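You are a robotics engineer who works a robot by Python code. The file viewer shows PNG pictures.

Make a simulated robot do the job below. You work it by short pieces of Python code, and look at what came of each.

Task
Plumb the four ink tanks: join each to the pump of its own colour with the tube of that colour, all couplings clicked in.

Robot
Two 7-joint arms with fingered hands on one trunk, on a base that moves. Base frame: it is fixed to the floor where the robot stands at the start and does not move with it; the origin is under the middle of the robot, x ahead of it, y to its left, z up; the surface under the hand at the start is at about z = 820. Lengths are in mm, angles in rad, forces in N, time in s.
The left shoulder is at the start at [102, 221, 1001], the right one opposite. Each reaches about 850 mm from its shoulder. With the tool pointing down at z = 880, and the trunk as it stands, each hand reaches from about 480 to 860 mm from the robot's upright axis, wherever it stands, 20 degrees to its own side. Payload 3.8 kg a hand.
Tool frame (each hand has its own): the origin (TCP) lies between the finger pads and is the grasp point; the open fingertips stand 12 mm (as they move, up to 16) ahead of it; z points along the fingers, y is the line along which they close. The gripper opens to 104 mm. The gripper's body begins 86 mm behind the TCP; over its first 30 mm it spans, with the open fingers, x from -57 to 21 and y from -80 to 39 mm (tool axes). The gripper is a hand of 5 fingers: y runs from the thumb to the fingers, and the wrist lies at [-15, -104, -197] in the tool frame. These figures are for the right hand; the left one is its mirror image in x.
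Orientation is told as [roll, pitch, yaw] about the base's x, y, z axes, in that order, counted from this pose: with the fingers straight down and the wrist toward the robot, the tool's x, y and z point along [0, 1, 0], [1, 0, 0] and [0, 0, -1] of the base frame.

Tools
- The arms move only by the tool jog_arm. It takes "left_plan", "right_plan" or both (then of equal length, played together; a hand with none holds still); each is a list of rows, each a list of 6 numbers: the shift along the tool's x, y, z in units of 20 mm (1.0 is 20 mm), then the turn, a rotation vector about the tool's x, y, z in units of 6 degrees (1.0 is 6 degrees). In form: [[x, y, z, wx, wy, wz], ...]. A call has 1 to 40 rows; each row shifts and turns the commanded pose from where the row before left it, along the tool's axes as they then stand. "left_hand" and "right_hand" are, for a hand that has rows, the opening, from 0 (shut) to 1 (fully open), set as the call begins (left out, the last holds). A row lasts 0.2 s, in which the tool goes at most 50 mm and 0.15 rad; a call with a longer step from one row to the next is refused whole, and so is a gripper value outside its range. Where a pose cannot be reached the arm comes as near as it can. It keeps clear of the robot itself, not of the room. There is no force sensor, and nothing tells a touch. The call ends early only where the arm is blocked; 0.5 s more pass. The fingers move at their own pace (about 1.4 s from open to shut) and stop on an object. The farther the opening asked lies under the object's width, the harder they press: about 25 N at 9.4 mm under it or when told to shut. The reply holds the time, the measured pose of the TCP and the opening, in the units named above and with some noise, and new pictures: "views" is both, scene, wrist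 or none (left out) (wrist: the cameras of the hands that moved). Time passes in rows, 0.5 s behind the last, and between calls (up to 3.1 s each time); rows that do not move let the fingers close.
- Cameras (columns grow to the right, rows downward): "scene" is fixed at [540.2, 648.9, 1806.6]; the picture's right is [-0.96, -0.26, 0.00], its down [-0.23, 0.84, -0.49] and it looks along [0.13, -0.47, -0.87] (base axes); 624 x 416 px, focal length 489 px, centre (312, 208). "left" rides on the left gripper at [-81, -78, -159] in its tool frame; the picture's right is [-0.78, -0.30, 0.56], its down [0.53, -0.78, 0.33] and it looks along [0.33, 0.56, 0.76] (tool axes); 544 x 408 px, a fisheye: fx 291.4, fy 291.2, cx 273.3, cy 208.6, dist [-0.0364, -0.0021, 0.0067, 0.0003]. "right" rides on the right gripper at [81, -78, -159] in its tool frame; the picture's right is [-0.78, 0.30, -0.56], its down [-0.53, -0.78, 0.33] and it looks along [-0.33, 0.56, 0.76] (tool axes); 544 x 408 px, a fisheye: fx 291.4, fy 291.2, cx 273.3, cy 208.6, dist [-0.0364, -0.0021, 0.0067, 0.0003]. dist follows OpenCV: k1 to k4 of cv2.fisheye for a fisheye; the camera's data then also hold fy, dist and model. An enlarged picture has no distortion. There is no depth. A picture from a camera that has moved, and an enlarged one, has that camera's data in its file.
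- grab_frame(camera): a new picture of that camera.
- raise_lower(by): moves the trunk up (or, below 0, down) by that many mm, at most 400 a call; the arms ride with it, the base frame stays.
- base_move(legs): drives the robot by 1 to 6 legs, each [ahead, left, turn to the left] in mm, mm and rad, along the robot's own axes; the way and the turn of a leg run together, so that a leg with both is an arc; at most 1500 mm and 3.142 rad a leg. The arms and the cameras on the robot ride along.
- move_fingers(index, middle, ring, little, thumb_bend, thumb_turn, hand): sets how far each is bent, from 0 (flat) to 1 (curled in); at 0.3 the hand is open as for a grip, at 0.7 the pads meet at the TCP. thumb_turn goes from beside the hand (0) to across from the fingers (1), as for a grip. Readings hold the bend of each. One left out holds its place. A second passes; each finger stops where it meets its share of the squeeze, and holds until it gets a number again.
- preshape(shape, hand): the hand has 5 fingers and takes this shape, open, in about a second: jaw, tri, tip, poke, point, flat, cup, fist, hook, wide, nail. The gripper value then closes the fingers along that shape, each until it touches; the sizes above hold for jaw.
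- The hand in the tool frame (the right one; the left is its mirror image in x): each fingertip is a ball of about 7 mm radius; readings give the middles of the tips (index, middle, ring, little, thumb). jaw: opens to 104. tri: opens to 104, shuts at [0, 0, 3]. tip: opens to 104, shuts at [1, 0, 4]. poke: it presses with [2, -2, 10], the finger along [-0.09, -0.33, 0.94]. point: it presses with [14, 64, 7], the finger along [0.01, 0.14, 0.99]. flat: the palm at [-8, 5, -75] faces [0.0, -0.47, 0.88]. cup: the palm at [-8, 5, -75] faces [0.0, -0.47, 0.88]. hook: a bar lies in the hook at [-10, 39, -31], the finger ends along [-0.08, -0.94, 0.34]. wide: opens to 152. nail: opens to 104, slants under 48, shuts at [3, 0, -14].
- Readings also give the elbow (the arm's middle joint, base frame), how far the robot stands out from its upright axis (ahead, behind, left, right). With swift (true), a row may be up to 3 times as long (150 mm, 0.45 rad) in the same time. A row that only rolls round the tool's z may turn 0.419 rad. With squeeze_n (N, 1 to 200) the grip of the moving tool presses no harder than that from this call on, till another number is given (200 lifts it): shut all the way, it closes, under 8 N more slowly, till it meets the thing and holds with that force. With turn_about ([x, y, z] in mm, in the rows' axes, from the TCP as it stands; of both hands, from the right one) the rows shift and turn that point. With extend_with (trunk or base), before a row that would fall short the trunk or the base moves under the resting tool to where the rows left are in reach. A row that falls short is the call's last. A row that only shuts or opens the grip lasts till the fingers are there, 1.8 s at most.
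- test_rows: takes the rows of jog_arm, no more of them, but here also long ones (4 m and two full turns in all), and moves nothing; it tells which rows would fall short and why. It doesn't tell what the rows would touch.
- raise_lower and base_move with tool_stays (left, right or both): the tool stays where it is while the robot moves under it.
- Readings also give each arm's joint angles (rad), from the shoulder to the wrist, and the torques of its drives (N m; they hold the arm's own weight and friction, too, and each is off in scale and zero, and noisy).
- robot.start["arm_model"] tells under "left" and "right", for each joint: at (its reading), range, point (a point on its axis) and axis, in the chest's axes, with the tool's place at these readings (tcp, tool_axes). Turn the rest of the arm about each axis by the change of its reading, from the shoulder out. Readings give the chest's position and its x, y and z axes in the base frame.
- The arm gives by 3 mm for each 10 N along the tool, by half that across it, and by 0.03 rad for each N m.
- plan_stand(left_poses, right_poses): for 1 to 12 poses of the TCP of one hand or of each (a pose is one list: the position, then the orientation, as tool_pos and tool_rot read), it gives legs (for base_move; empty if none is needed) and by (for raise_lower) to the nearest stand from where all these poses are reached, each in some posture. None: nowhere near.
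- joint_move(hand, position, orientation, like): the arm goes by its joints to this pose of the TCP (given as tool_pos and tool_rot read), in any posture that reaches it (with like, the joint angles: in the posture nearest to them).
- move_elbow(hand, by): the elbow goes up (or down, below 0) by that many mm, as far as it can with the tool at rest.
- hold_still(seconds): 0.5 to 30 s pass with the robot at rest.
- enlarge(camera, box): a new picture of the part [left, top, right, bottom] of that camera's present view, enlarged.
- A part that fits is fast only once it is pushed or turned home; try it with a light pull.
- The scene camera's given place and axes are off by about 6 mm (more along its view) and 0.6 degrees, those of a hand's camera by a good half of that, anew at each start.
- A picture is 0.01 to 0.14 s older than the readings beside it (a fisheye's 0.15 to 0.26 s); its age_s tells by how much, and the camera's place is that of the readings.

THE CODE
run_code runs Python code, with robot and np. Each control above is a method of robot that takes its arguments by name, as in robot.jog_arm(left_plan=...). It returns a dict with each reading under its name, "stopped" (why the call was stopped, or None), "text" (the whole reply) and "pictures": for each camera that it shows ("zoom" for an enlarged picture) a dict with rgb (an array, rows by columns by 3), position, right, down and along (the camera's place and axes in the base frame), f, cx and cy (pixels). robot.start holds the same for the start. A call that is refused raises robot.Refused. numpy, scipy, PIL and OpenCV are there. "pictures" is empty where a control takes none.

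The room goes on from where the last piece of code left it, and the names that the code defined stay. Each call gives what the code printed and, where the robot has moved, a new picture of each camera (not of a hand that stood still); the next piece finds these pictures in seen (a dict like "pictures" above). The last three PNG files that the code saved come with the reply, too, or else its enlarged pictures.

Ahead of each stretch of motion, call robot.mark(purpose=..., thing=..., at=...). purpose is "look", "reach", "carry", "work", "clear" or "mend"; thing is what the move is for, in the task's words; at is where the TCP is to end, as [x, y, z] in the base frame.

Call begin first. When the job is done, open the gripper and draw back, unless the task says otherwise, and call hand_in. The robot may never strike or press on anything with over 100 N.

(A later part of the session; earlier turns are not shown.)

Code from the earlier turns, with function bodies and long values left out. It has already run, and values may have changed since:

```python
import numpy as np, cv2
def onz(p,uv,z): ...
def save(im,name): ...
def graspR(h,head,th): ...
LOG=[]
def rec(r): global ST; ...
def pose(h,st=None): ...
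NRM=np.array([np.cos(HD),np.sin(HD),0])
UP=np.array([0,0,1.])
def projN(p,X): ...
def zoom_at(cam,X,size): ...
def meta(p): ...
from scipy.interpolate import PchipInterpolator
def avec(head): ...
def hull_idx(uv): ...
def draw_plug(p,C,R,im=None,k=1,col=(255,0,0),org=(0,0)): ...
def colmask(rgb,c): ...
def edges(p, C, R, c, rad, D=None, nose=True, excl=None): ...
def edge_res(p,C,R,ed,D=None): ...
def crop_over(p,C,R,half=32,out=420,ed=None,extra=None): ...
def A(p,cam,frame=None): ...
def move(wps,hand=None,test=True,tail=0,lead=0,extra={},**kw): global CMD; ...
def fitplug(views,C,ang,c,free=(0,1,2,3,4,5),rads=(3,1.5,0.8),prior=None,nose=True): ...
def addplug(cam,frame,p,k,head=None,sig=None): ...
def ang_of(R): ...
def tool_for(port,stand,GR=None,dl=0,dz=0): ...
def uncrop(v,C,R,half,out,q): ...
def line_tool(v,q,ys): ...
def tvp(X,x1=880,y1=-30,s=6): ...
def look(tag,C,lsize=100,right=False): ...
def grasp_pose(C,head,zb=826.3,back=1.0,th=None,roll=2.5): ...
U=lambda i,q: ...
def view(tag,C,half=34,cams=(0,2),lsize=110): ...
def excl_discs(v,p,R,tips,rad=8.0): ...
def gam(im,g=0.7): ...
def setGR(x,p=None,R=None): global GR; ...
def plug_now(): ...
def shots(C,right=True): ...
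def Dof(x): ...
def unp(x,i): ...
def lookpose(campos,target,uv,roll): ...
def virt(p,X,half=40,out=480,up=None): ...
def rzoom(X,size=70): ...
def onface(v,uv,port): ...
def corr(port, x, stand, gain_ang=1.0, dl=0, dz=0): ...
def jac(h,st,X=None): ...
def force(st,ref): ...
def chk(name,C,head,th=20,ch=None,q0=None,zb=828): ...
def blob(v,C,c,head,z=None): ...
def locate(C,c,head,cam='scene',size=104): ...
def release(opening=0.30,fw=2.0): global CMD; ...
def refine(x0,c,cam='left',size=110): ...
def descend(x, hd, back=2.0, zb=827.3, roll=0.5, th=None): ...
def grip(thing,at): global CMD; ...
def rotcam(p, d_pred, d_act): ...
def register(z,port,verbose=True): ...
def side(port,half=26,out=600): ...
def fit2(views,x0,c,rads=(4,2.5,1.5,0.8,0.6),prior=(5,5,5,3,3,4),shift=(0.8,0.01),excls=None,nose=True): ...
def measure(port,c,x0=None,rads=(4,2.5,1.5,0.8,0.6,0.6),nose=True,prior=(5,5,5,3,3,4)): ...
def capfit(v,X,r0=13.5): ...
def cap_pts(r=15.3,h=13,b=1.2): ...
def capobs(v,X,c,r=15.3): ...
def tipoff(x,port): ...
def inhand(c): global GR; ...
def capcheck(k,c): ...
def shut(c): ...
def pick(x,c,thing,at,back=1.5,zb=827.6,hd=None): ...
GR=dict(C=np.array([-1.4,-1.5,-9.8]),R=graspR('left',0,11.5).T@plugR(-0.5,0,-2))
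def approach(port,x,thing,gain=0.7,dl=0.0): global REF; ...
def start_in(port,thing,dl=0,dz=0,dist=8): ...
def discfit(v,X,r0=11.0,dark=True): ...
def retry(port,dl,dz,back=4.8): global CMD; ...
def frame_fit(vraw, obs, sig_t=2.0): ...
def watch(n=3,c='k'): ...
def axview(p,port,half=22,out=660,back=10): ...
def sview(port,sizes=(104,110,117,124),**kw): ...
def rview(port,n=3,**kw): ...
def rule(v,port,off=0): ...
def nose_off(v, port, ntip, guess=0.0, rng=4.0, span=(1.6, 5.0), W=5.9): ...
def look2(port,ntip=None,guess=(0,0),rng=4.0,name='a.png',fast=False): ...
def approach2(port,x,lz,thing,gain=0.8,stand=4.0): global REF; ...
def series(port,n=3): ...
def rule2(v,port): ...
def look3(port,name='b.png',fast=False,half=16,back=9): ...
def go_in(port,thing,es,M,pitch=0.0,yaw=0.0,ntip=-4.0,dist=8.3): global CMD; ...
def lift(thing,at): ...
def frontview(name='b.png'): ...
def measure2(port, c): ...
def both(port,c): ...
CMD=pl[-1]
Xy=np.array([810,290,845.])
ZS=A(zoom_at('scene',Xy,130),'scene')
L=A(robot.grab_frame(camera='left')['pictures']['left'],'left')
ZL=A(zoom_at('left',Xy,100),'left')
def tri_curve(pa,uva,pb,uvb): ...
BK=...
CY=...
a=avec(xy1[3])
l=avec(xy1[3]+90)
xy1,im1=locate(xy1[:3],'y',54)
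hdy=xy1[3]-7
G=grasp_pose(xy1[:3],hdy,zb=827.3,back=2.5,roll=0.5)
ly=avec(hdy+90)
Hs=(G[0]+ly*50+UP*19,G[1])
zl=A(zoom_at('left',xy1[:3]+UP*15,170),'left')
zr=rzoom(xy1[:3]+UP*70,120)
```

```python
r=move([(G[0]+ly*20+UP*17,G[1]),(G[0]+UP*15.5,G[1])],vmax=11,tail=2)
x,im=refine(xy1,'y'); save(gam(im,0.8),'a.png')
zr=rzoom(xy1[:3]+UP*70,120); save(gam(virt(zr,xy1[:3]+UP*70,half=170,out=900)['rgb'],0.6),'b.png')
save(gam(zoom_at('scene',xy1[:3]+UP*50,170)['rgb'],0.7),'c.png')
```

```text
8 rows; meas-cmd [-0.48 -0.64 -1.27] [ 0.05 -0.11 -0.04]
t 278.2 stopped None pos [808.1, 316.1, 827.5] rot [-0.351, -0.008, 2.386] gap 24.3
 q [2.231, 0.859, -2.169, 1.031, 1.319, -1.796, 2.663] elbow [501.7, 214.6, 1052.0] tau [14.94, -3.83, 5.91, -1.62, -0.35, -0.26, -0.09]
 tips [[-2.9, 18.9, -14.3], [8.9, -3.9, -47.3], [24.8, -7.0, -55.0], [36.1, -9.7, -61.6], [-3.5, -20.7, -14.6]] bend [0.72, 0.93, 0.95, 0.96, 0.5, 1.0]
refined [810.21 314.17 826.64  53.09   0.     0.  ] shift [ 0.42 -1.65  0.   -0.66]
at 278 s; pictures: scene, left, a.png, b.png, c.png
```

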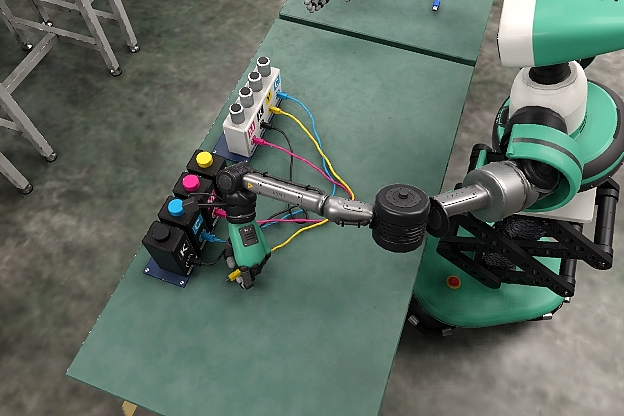

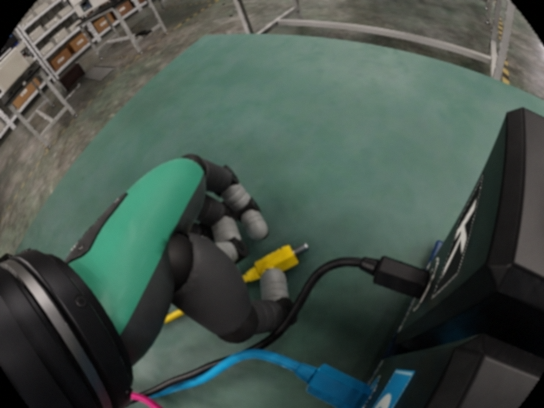

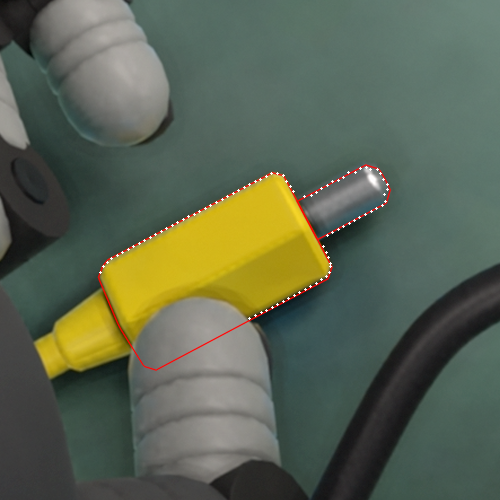

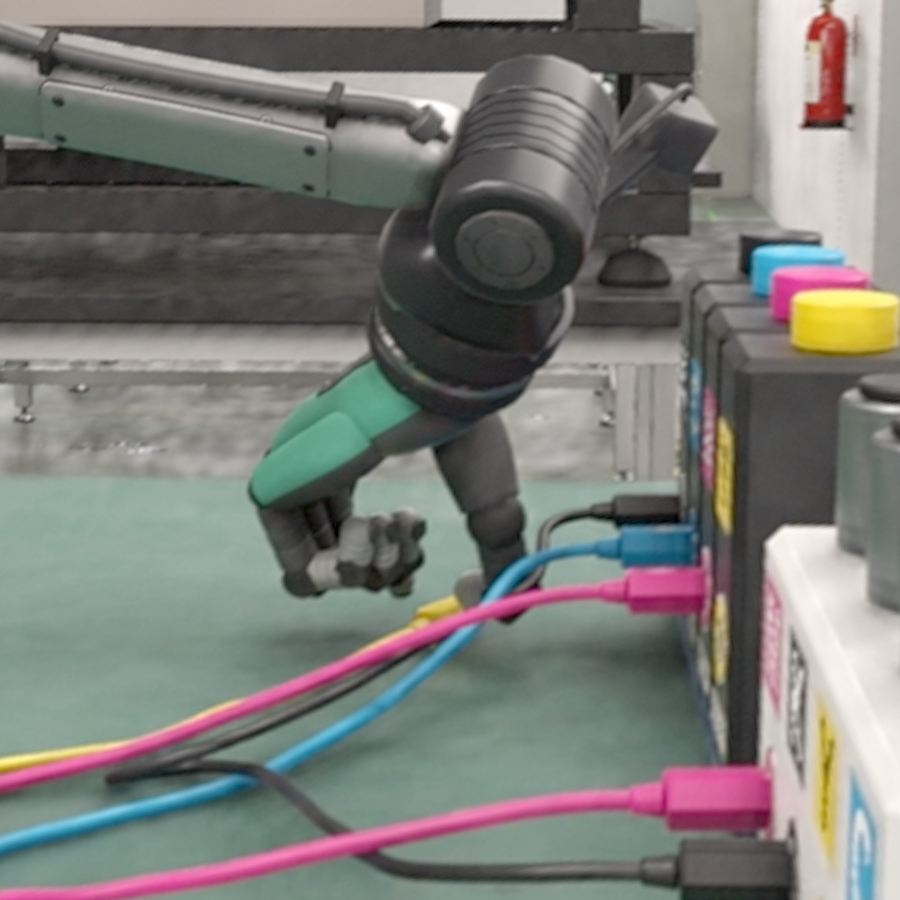

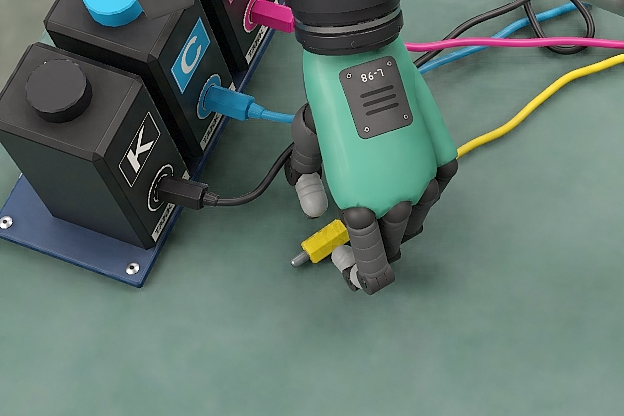

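```python
xg=x.copy(); xg[:2]=0.6*x[:2]+0.4*xy1[:2]
r=descend(xg,49.5,back=2.5,zb=827.3)
p,R=pose('left'); d=p+R@np.array([-2.2,-0.6,-14])-xg[:3]; al,le=d@avec(x[3]),d@avec(x[3]+90); print('pinch-plug',al,le,d[2])
ok=abs(al+2.5)<2.8 and abs(le)<3.5 and d[2]<4.3 and shut('y')
print(ok)
if ok:
    robot.mark(purpose='carry',thing='yellow tube coupling',at=[float(v) for v in tool_for('tY',20)[0]])
    r=move([(CMD[0]+UP*8+ly*2,CMD[1]),(CMD[0]+UP*14+ly*12,CMD[1])],vmax=8,ease=False)
    r=move([(CMD[0]+UP*6+ly*22,CMD[1]),(CMD[0]+UP*18+ly*36,CMD[1])],vmax=10,hand=0.0,extra=dict(squeeze_n=16))
    xi=inhand('y')
```

```text
3 rows; meas-cmd [ 0.17 -0.42  0.83] [-0.17 -0.36 -0.04]
t 279.1 stopped None pos [809.2, 315.6, 814.1] rot [-0.351, -0.002, 2.434] gap 24.8
 q [2.18, 0.833, -2.152, 0.977, 1.34, -1.792, 2.697] elbow [510.1, 206.6, 1045.5] tau [12.9, -3.0, 5.06, -1.7, -0.12, -0.19, -0.16]
 tips [[-2.9, 18.9, -14.3], [8.9, -3.9, -47.3], [24.8, -7.0, -55.0], [36.1, -9.7, -61.6], [-3.5, -20.7, -14.6]] bend [0.72, 0.93, 0.95, 0.96, 0.5, 1.0]
pinch-plug -2.671451965030044 0.6883176865179 1.3643260816523934
shut: tips [ -3.8  12.3 -15.3] [ -3.  -13.4 -15.8] sep 25.7 z 813.1
True
3 rows; meas-cmd [-0.79 -1.94 -1.07] [ 0.01 -0.07 -0.16]
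t 281.5 stopped None pos [799.5, 322.3, 826.2] rot [-0.35, -0.008, 2.432] gap 9.5
 q [2.222, 0.881, -2.152, 1.033, 1.316, -1.817, 2.69] elbow [501.2, 219.6, 1053.0] tau [14.74, -3.76, 5.39, -2.81, -0.74, -0.41, -0.02]
 tips [[-3.2, 11.2, -13.3], [7.8, -2.7, -55.9], [25.4, -4.7, -63.1], [35.8, -5.7, -68.9], [-2.1, -14.0, -14.9]] bend [0.74, 0.99, 1.0, 1.0, 0.5, 1.0]
6 rows; meas-cmd [ 2.73 -0.91 -0.77] [ 0.02 -0.15 -0.04]
t 283.1 stopped None pos [776.8, 348.0, 844.5] rot [-0.351, -0.007, 2.434] gap 7.6
 q [2.3, 0.998, -2.155, 1.143, 1.258, -1.855, 2.665] elbow [477.7, 241.8, 1057.0] tau [13.53, -4.71, 6.19, -2.1, -0.64, -0.52, -0.06]
 tips [[-3.2, 11.2, -13.3], [8.1, -2.0, -58.8], [24.9, -3.3, -64.8], [36.8, -4.9, -70.0], [-1.8, -13.8, -14.1]] bend [0.74, 1.0, 1.0, 1.0, 0.5, 1.0]
in hand: C [-2.68  1.9  -9.26] tip [-26.25   0.99  -4.06] theta_eff 12.5 yaw -2.2
at 283 s; pictures: scene, left, a.png
```

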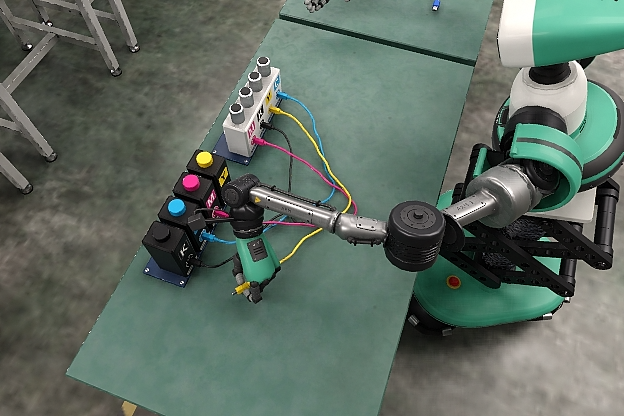

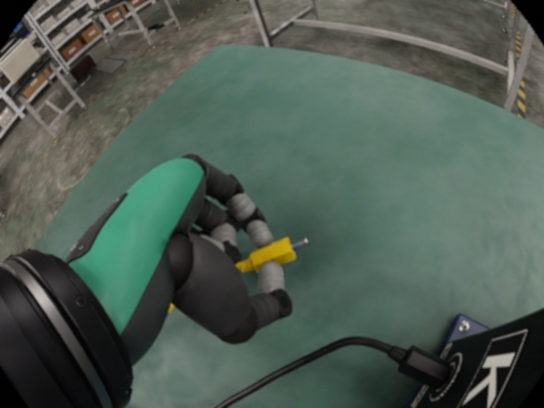

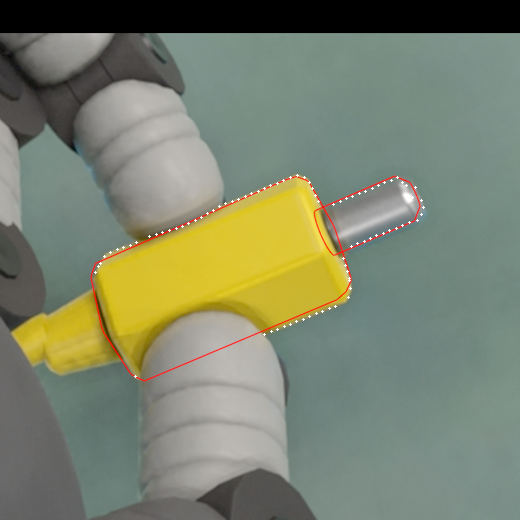

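```python
GR['C'][1]=-1.2
G=tool_for('tY',20); Gm=tool_for('tY',52)
robot.mark(purpose='carry',thing='yellow tube coupling',at=[float(v) for v in G[0]])
r=move([(np.array([768,335,895.]),graspR('left',42,19)),(np.array([768,240,922.]),graspR('left',20,15)),(np.array([785,160,905.]),graspR('left',2,13)),(Gm[0]+[0,0,14],Gm[1]),G],vmax=26,wmax=0.11,tail=2); REF=ST
x,lz,M=both('tY','y')
```

```text
16 rows; meas-cmd [ 1.15 -2.07 -0.99] [-0.14  0.03  0.38]
t 286.4 stopped None pos [843.6, 142.0, 856.8] rot [-0.217, 0.0, 1.532] gap 7.9
 q [2.365, 0.833, -2.105, 1.459, 1.255, -1.651, 2.244] elbow [502.5, 207.3, 1083.8] tau [14.7, -2.75, 7.13, -2.09, -0.77, -0.25, -0.04]
 tips [[-3.2, 11.2, -13.3], [8.1, -2.0, -58.8], [24.9, -3.3, -64.8], [36.8, -4.9, -70.0], [-3.4, -14.6, -14.3]] bend [0.74, 1.0, 1.0, 1.0, 0.5, 1.0]
registered -2.07 -2.16 mm, ncc 0.96
[844.59 139.73 869.73  -1.11  -5.03   2.52  -0.     0.     1.69   0.  ]
in hand: C [ -3.84  -2.23 -12.4 ] tip [-26.87  -1.77  -5.15] theta_eff 17.5 yaw 1.1
tip-port (n,l,z) [-18.32  -1.42   0.21] dyaw 3.6 pitch -5.0
nose off in scene, side view [-1.72  0.48] -> (l,z) [-1.47  0.9 ] ntip -18.3
at 287 s; pictures: scene, left, a.png, b.png
```

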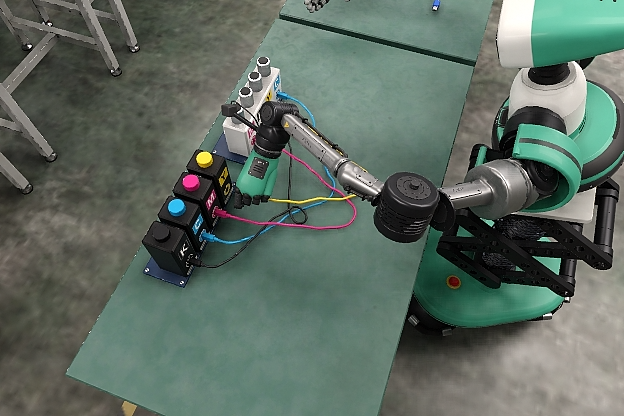

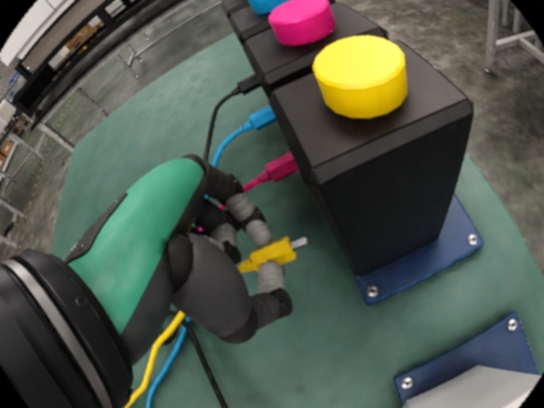

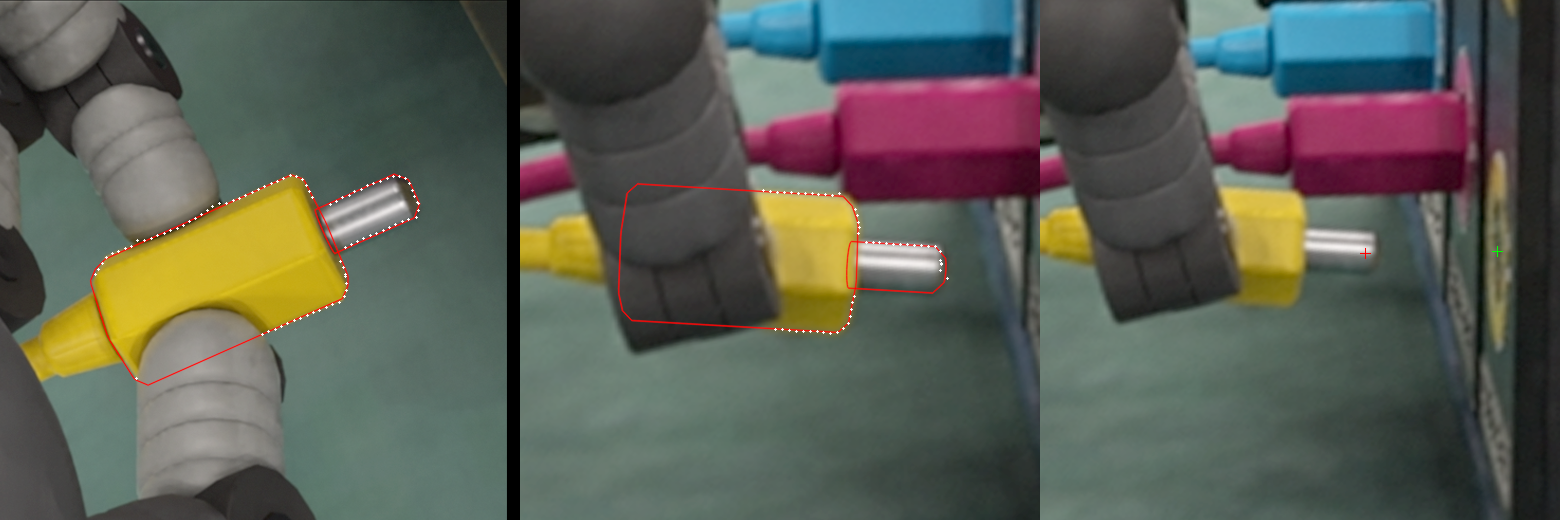

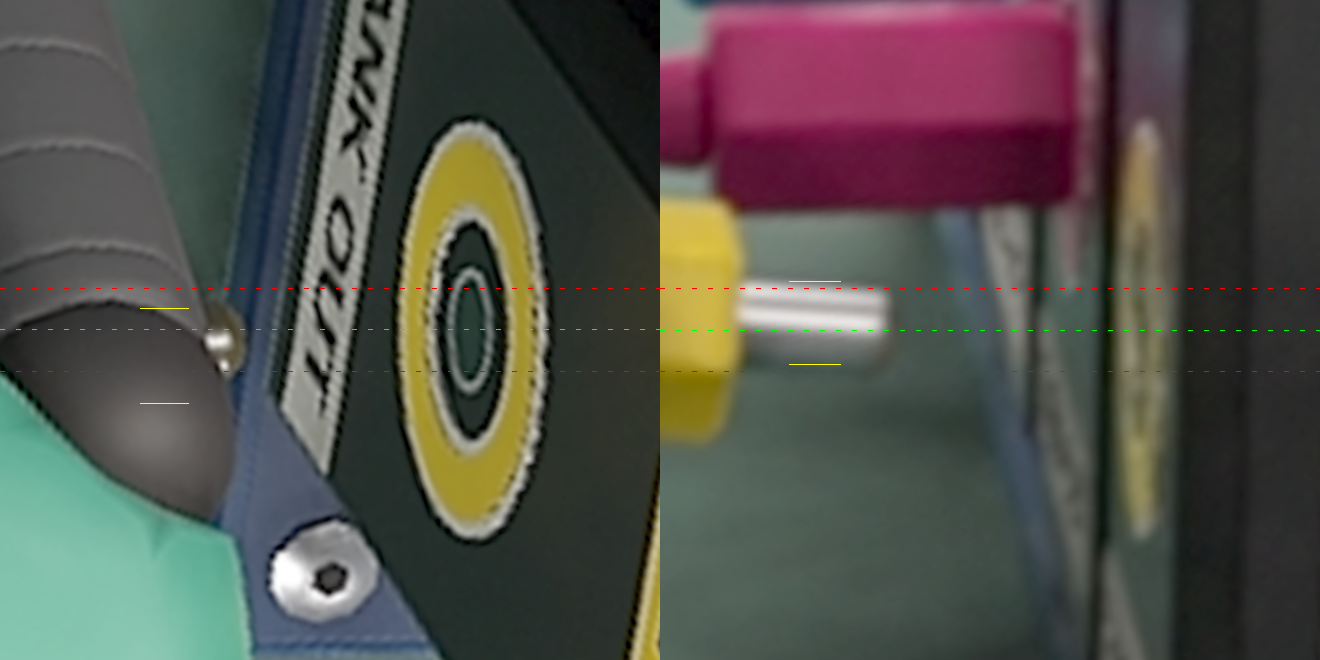

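```python
lz=np.linalg.solve(M,[-0.9,-0.1]); print(lz)
approach2('tY',x,lz,'yellow tube coupling',gain=0.75,stand=5.6)
M=look3('tY')
```

```text
[-0.93  0.15]
6 rows; meas-cmd [ 0.9  -0.85  0.3 ] [-0.12  0.31  0.23]
t 287.8 stopped None pos [857.0, 144.2, 856.3] rot [-0.278, 0.001, 1.482] gap 7.9
 q [2.36, 0.86, -2.101, 1.484, 1.197, -1.578, 2.244] elbow [495.2, 213.9, 1080.1] tau [14.29, -3.81, 7.46, -2.27, -0.74, -0.19, -0.07]
 tips [[-3.2, 11.2, -13.3], [8.1, -2.0, -58.8], [24.9, -3.3, -64.8], [36.8, -4.9, -70.0], [-3.4, -14.6, -14.3]] bend [0.74, 1.0, 1.0, 1.0, 0.5, 1.0]
M [[0.89, -0.46], [0.27, 0.96]] took 19.7 px/mm 20.0
at 288 s; pictures: scene, left, b.png
```

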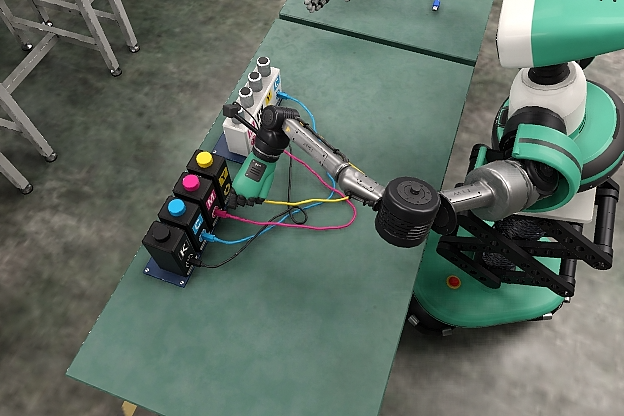

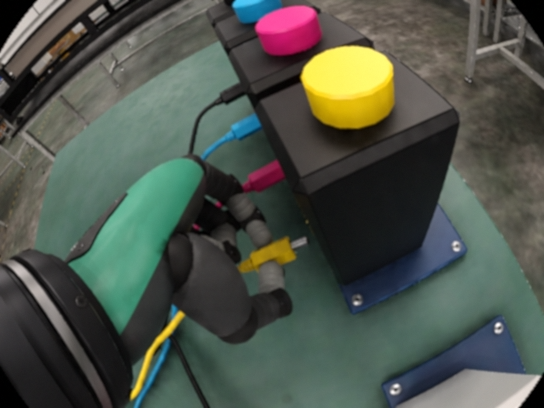

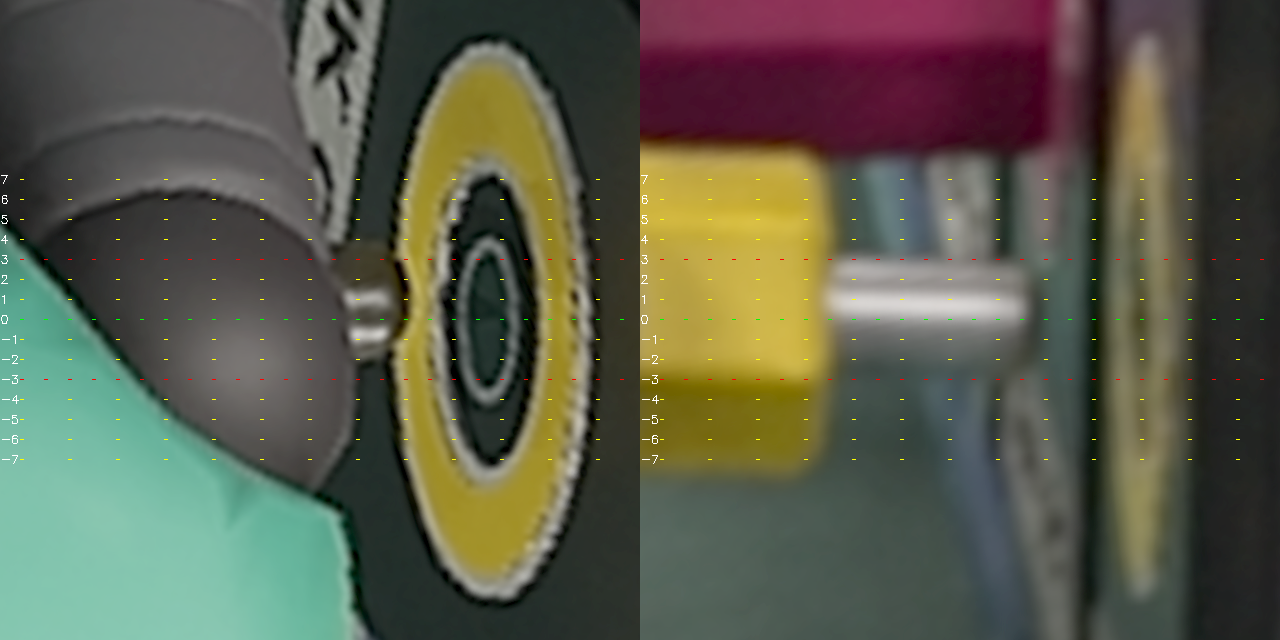

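```python
go_in('tY','yellow tube coupling',[0.85,0.0],M,ntip=-5.2,dist=9.3)
vr=side('tY')
```

```text
off (l,z) [ 0.84 -0.23]
t 289.6 stopped None pos [864.3, 142.3, 855.2] rot [-0.282, 0.001, 1.482] gap 7.4
 q [2.34, 0.833, -2.093, 1.438, 1.201, -1.566, 2.232] elbow [502.2, 208.2, 1081.4] tau [14.95, -3.58, 7.59, -2.19, -0.82, 0.39, 0.02]
 tips [[-4.2, 10.3, -12.8], [8.1, -2.0, -58.8], [24.9, -3.3, -64.8], [36.8, -4.9, -70.0], [-2.4, -14.1, -14.8]] bend [0.74, 1.0, 1.0, 1.0, 0.5, 1.0]
F [ 2.64 -0.45 -0.68]
registered -1.47 -1.75 mm, ncc 0.94
pred tip-port (n,l,z) [ 1.46 -0.64  0.22] ang [-3.98 -1.3 ] F [ 2.64 -0.45 -0.68]
at 290 s; pictures: scene, left, a.png
```

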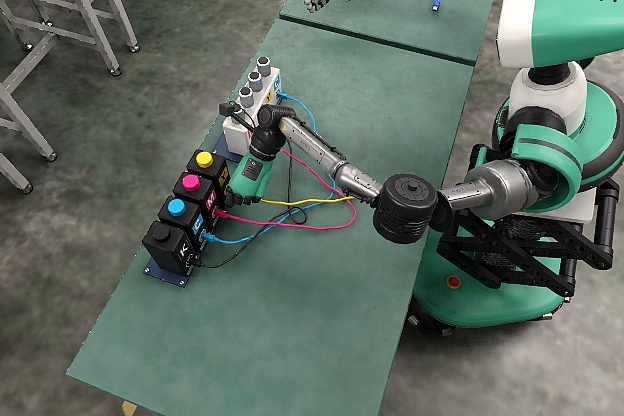

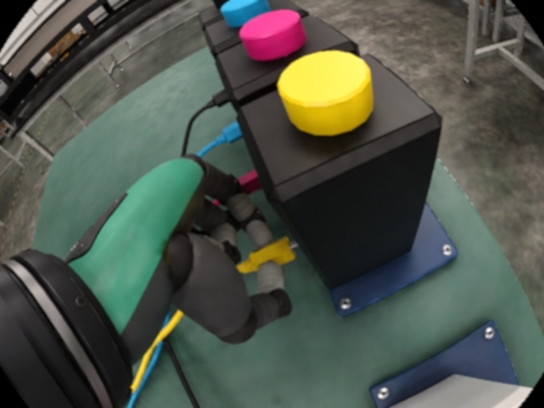

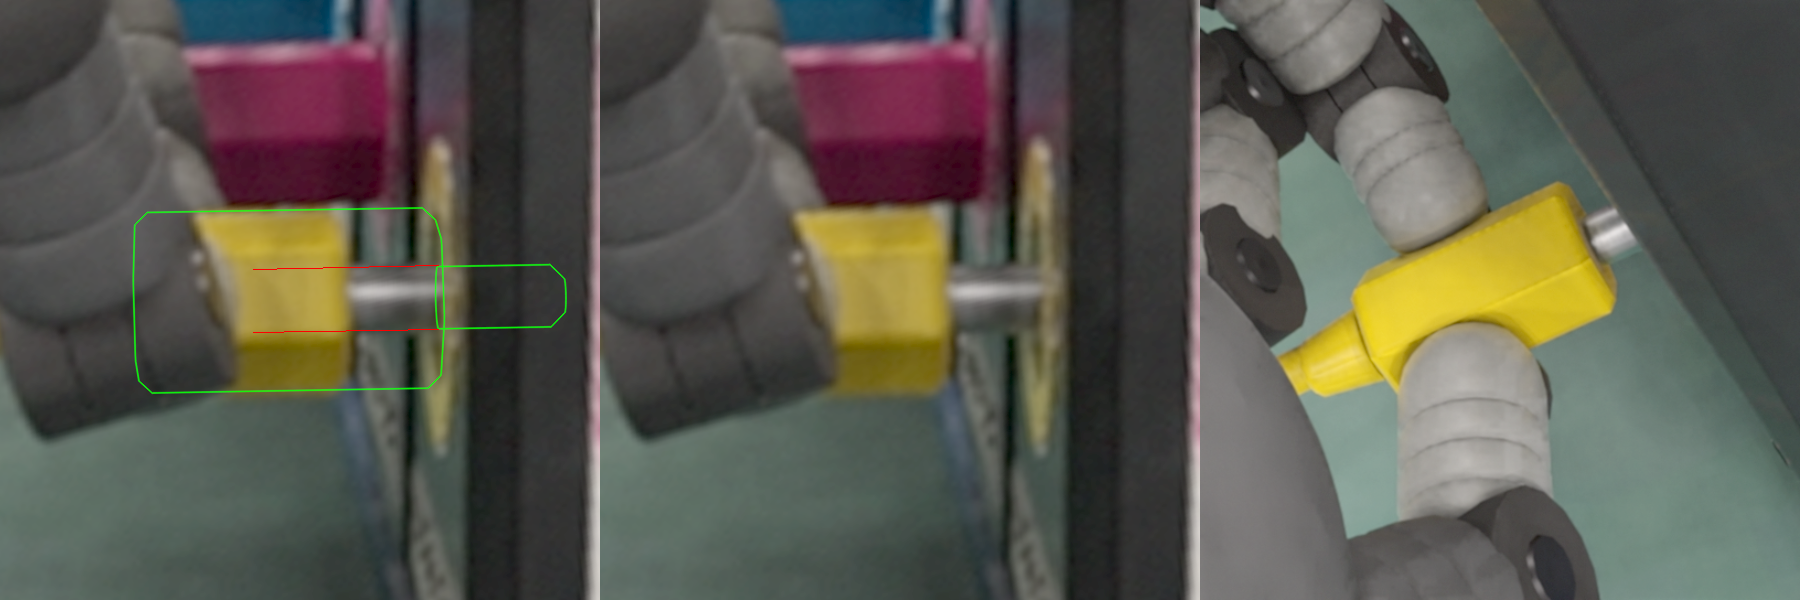

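```python
r=move([(CMD[0]+NRM*14.8,CMD[1])],vmax=3.5,tail=1,hand=0.0,extra=dict(squeeze_n=22)); print(force(ST,REF))
vr=side('tY')
```

```text
7 rows; meas-cmd [-5.05 -0.31  0.67] [0.04 0.12 0.23]
t 291.3 stopped None pos [875.0, 141.9, 856.9] rot [-0.281, -0.002, 1.482] gap 6.8
 q [2.318, 0.792, -2.098, 1.368, 1.215, -1.545, 2.213] elbow [510.7, 198.3, 1077.6] tau [16.11, -5.3, 8.58, -3.52, -2.12, 2.62, 0.36]
 tips [[-2.2, 9.7, -12.1], [8.1, -2.0, -58.8], [24.9, -3.3, -64.8], [36.8, -4.9, -70.0], [1.8, -13.2, -15.8]] bend [0.74, 1.0, 1.0, 1.0, 0.5, 1.0]
[15.43  0.56 -2.13]
registered 1.3 0.15 mm, ncc 0.82
pred tip-port (n,l,z) [12.17 -0.19  1.89] ang [-3.98 -1.36] F [15.43  0.56 -2.13]
at 291 s; pictures: scene, left, a.png
```

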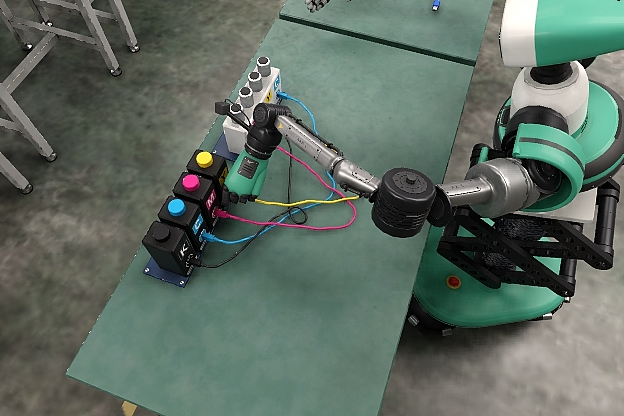

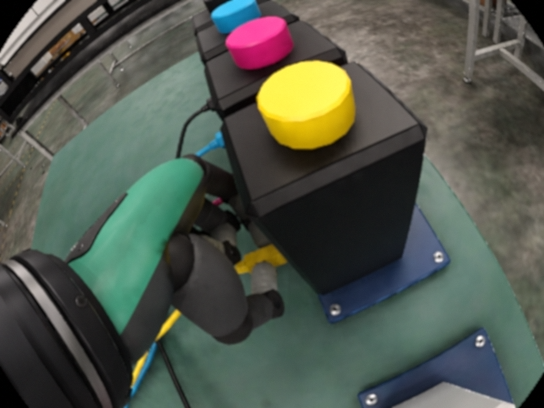

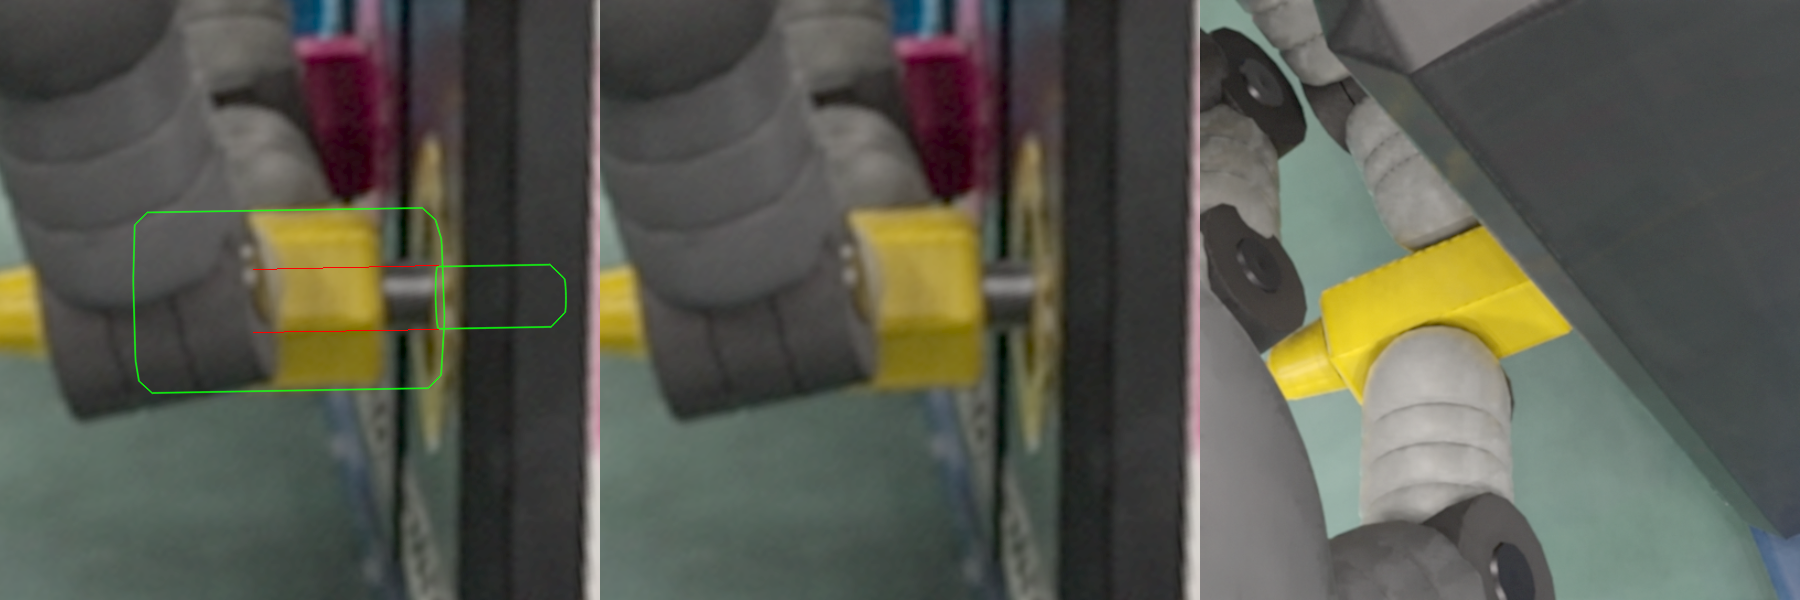

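```python
vr=side('tY'); M=look3('tY',fast=True,half=22,back=14)
for s in LOG[-40:]:
    t=np.array(s['left_fingertips']); print(s['clock'],s['left_tool_pos'],t[0],t[4])
```

```text
registered 1.3 0.15 mm, ncc 0.82
pred tip-port (n,l,z) [12.17 -0.19  1.89] ang [-3.98 -1.36] F [15.43  0.56 -2.13]
M [[0.89, -0.46], [0.27, 0.96]] took 4.0 px/mm 14.545454545454545
213.4 [730.6, -264.1, 829.0] [ -3.2  10.7 -12.9] [ -3.3 -13.8 -15.1]
214.7 [730.3, -265.0, 845.2] [ -4.3  10.5 -13.7] [ -1.9 -14.  -15. ]
219.2 [846.2, 208.5, 855.6] [ -5.2  10.9 -12.5] [ -5.2 -13.6 -15.4]
220.5 [857.7, 202.5, 857.0] [ -5.2  10.9 -12.5] [ -5.2 -13.6 -15.4]
221.8 [866.1, 202.3, 856.7] [ -5.2  10.9 -12.5] [ -5.2 -13.6 -15.4]
223.3 [875.6, 202.2, 857.7] [ -3.1   9.4 -12.8] [ -1.9 -13.2 -14.4]
224.1 [874.6, 201.1, 857.4] [ -3.1   9.4 -12.8] [ -4.2 -12.8 -15.5]
225.6 [860.2, 201.2, 882.9] [ -2.1  23.6 -13. ] [ -2.8 -24.  -14.8]
229.2 [675.5, -206.2, 846.0] [ -2.1  23.6 -13. ] [ -2.8 -24.  -14.8]
230.7 [675.4, -207.0, 814.3] [ -2.1  23.6 -13. ] [ -2.8 -24.  -14.8]
232.4 [675.7, -207.1, 814.4] [ -2.6  10.4 -12.9] [ -3.3 -13.7 -15.9]
233.5 [675.7, -207.1, 828.0] [ -2.6  10.4 -12.9] [ -3.3 -13.7 -15.9]
234.8 [675.7, -208.6, 844.7] [ -3.   10.3 -13.1] [ -3.7 -13.6 -15.6]
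238.9 [833.0, -4.0, 858.7] [ -3.   10.3 -13.1] [ -3.6 -13.6 -15.2]
240.2 [848.1, -7.2, 856.9] [ -3.   10.3 -13.1] [ -3.6 -13.6 -15.2]
241.9 [854.4, -4.6, 857.1] [ -7.6   9.9 -12.5] [ -1.5 -14.8 -14.4]
244.2 [865.8, -7.3, 858.4] [ -2.6  10.1 -13.9] [ -0.1 -14.3 -15.4]
245.7 [865.1, -7.1, 857.8] [ -2.6  10.1 -13.9] [ -2.7 -14.3 -14.4]
247.1 [849.2, -6.4, 885.4] [ -3.8  17.1 -12.6] [ -2.6 -17.5 -13.9]
250.9 [876.6, 428.0, 844.1] [ -1.8  22.5 -13.6] [ -2.3 -22.7 -15.1]
252.1 [878.9, 424.1, 813.7] [ -1.8  22.5 -13.6] [ -2.3 -22.7 -15.1]
253.2 [879.1, 424.2, 813.4] [ -2.9  11.7 -12.9] [ -2.1 -16.2 -15.6]
254.2 [879.3, 423.4, 827.5] [ -2.8  12.1 -13.9] [ -3.4 -15.  -15.4]
255.6 [879.3, 423.5, 843.8] [ -2.6  10.5 -12.2] [ -3.1 -13.6 -15.7]
261.8 [823.9, -110.1, 856.5] [ -3.1  10.3 -12.3] [ -3.1 -13.6 -15.7]
266.9 [839.0, -109.7, 857.9] [ -3.1  10.3 -12.3] [ -3.1 -13.6 -15.7]
268.6 [845.0, -110.7, 858.3] [ -3.2   9.6 -13.4] [ -3.1 -13.6 -15.7]
270.2 [855.7, -110.5, 859.3] [ -2.5  10.3 -12.5] [ -1.3 -13.4 -13.8]
271.0 [854.5, -110.7, 858.8] [ -2.5  10.3 -12.5] [ -3.5 -12.5 -13.9]
272.4 [839.3, -110.2, 885.6] [ -2.   17.1 -12.9] [ -2.2 -17.8 -15.1]
276.2 [771.5, 349.2, 831.9] [ -2.9  18.9 -14.3] [ -1.7 -19.5 -15.1]
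278.2 [808.1, 316.1, 827.5] [ -2.9  18.9 -14.3] [ -3.5 -20.7 -14.6]
279.1 [809.2, 315.6, 814.1] [ -2.9  18.9 -14.3] [ -3.5 -20.7 -14.6]
280.4 [809.4, 313.7, 813.1] [ -3.8  12.3 -15.3] [ -3.  -13.4 -15.8]
281.5 [799.5, 322.3, 826.2] [ -3.2  11.2 -13.3] [ -2.1 -14.  -14.9]
283.1 [776.8, 348.0, 844.5] [ -3.2  11.2 -13.3] [ -1.8 -13.8 -14.1]
286.4 [843.6, 142.0, 856.8] [ -3.2  11.2 -13.3] [ -3.4 -14.6 -14.3]
287.8 [857.0, 144.2, 856.3] [ -3.2  11.2 -13.3] [ -3.4 -14.6 -14.3]
289.6 [864.3, 142.3, 855.2] [ -4.2  10.3 -12.8] [ -2.4 -14.1 -14.8]
291.3 [875.0, 141.9, 856.9] [ -2.2   9.7 -12.1] [  1.8 -13.2 -15.8]
at 291 s; pictures: a.png, b.png
```

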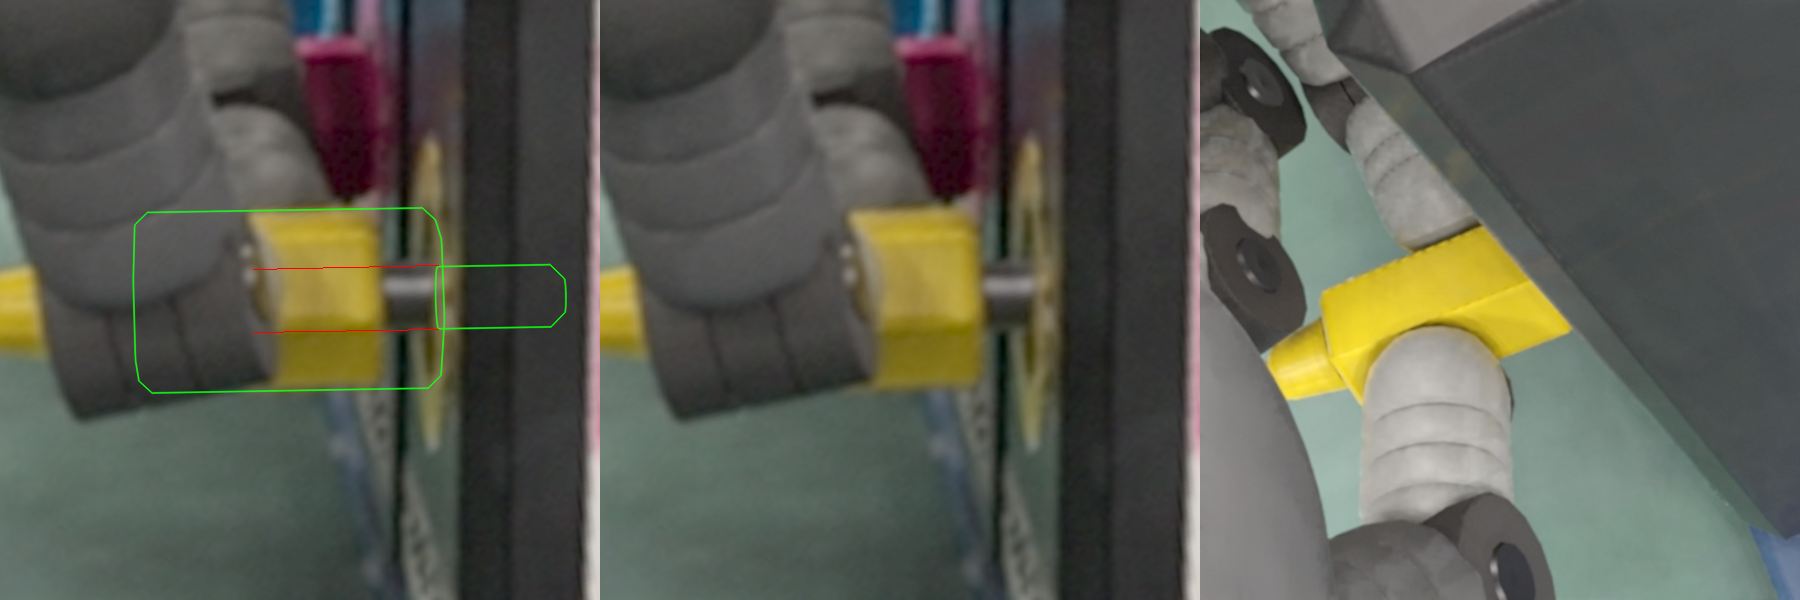

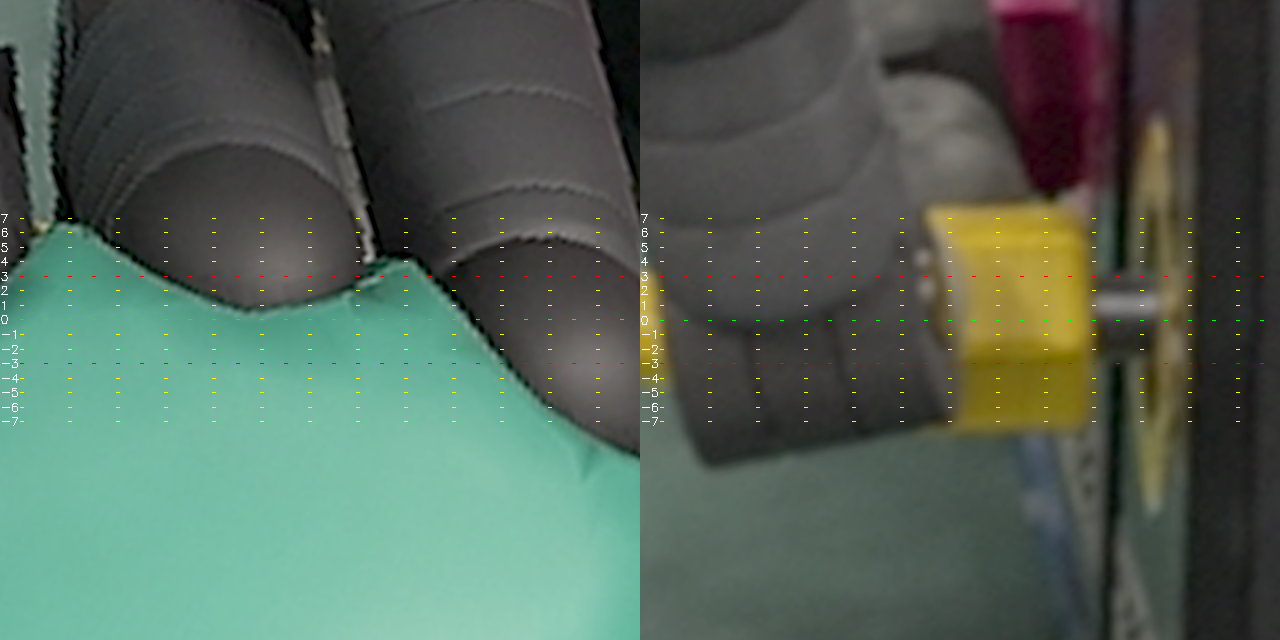

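```python
r=move([(CMD[0]+NRM*3.5,CMD[1])],vmax=1.8,tail=2,ease=False); print(force(ST,REF))
vr=side('tY')
```

```text
4 rows; meas-cmd [-6.54 -0.32  0.57] [0.04 0.12 0.23]
t 292.1 stopped None pos [877.0, 141.6, 856.8] rot [-0.281, -0.002, 1.482] gap 6.8
 q [2.309, 0.78, -2.093, 1.346, 1.216, -1.539, 2.206] elbow [510.3, 193.2, 1077.9] tau [16.41, -4.82, 8.28, -3.51, -2.03, 2.49, 0.34]
 tips [[-2.2, 9.7, -12.1], [8.1, -2.0, -58.8], [24.9, -3.3, -64.8], [36.8, -4.9, -70.0], [1.8, -13.2, -15.8]] bend [0.74, 1.0, 1.0, 1.0, 0.5, 1.0]
[14.71  0.79 -2.09]
registered 0.78 0.25 mm, ncc 0.83
pred tip-port (n,l,z) [14.19 -0.32  1.79] ang [-3.98 -1.36] F [14.71  0.79 -2.09]
at 292 s; pictures: scene, left, a.png
```

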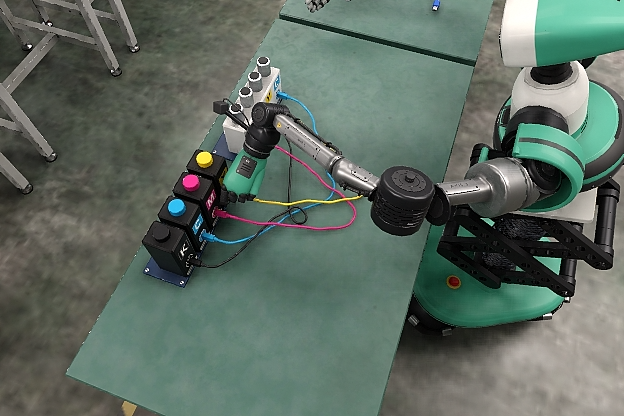

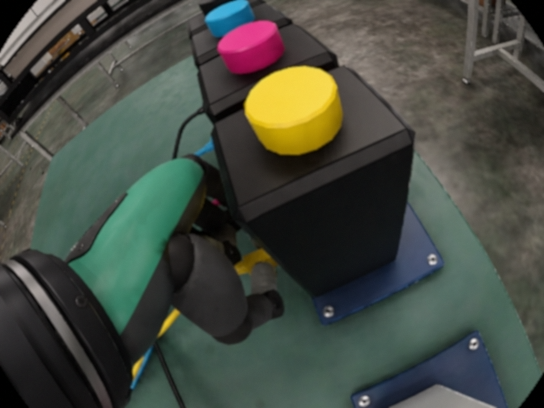

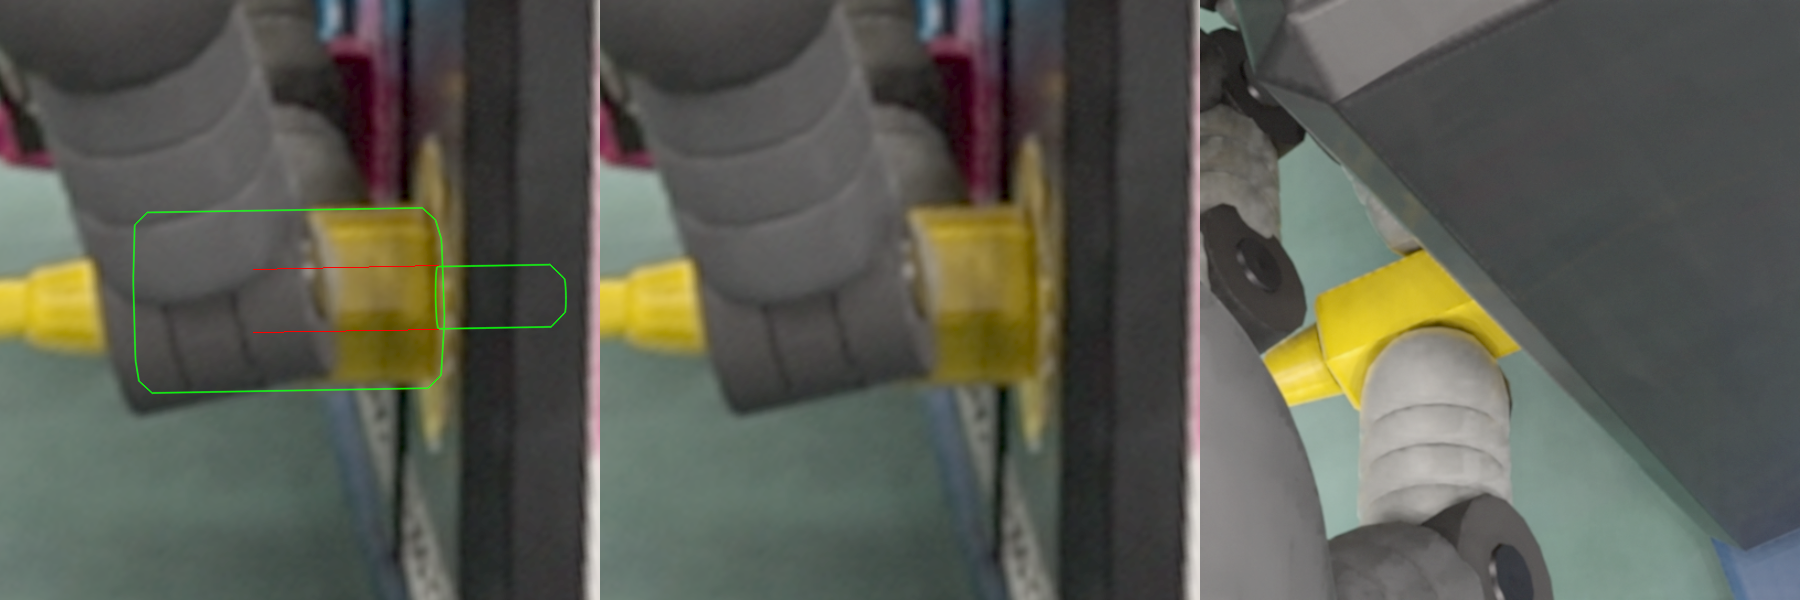

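```python
r=move([(CMD[0]-NRM*10.5,CMD[1])],vmax=3.6,ease=False,tail=2); print(force(ST,REF))
vr=side('tY')
```

```text
5 rows; meas-cmd [ 1.83 -2.69  0.97] [-0.08  0.07 -0.17]
t 293.2 stopped None pos [874.9, 140.1, 857.2] rot [-0.282, 0.0, 1.475] gap 6.4
 q [2.32, 0.803, -2.091, 1.384, 1.206, -1.546, 2.217] elbow [508.0, 199.3, 1077.5] tau [12.84, -2.38, 5.81, -1.78, 0.09, -1.07, -0.23]
 tips [[-2.2, 9.7, -12.1], [8.1, -2.0, -58.8], [24.9, -3.3, -64.8], [36.8, -4.9, -70.0], [-0.7, -13.2, -15.1]] bend [0.74, 1.0, 1.0, 1.0, 0.5, 1.0]
[-4.82  0.28 -2.33]
registered -3.04 -2.45 mm, ncc 0.91
pred tip-port (n,l,z) [12.2  -2.14  2.22] ang [-4.38 -1.3 ] F [-4.82  0.28 -2.33]
at 293 s; pictures: scene, a.png
```

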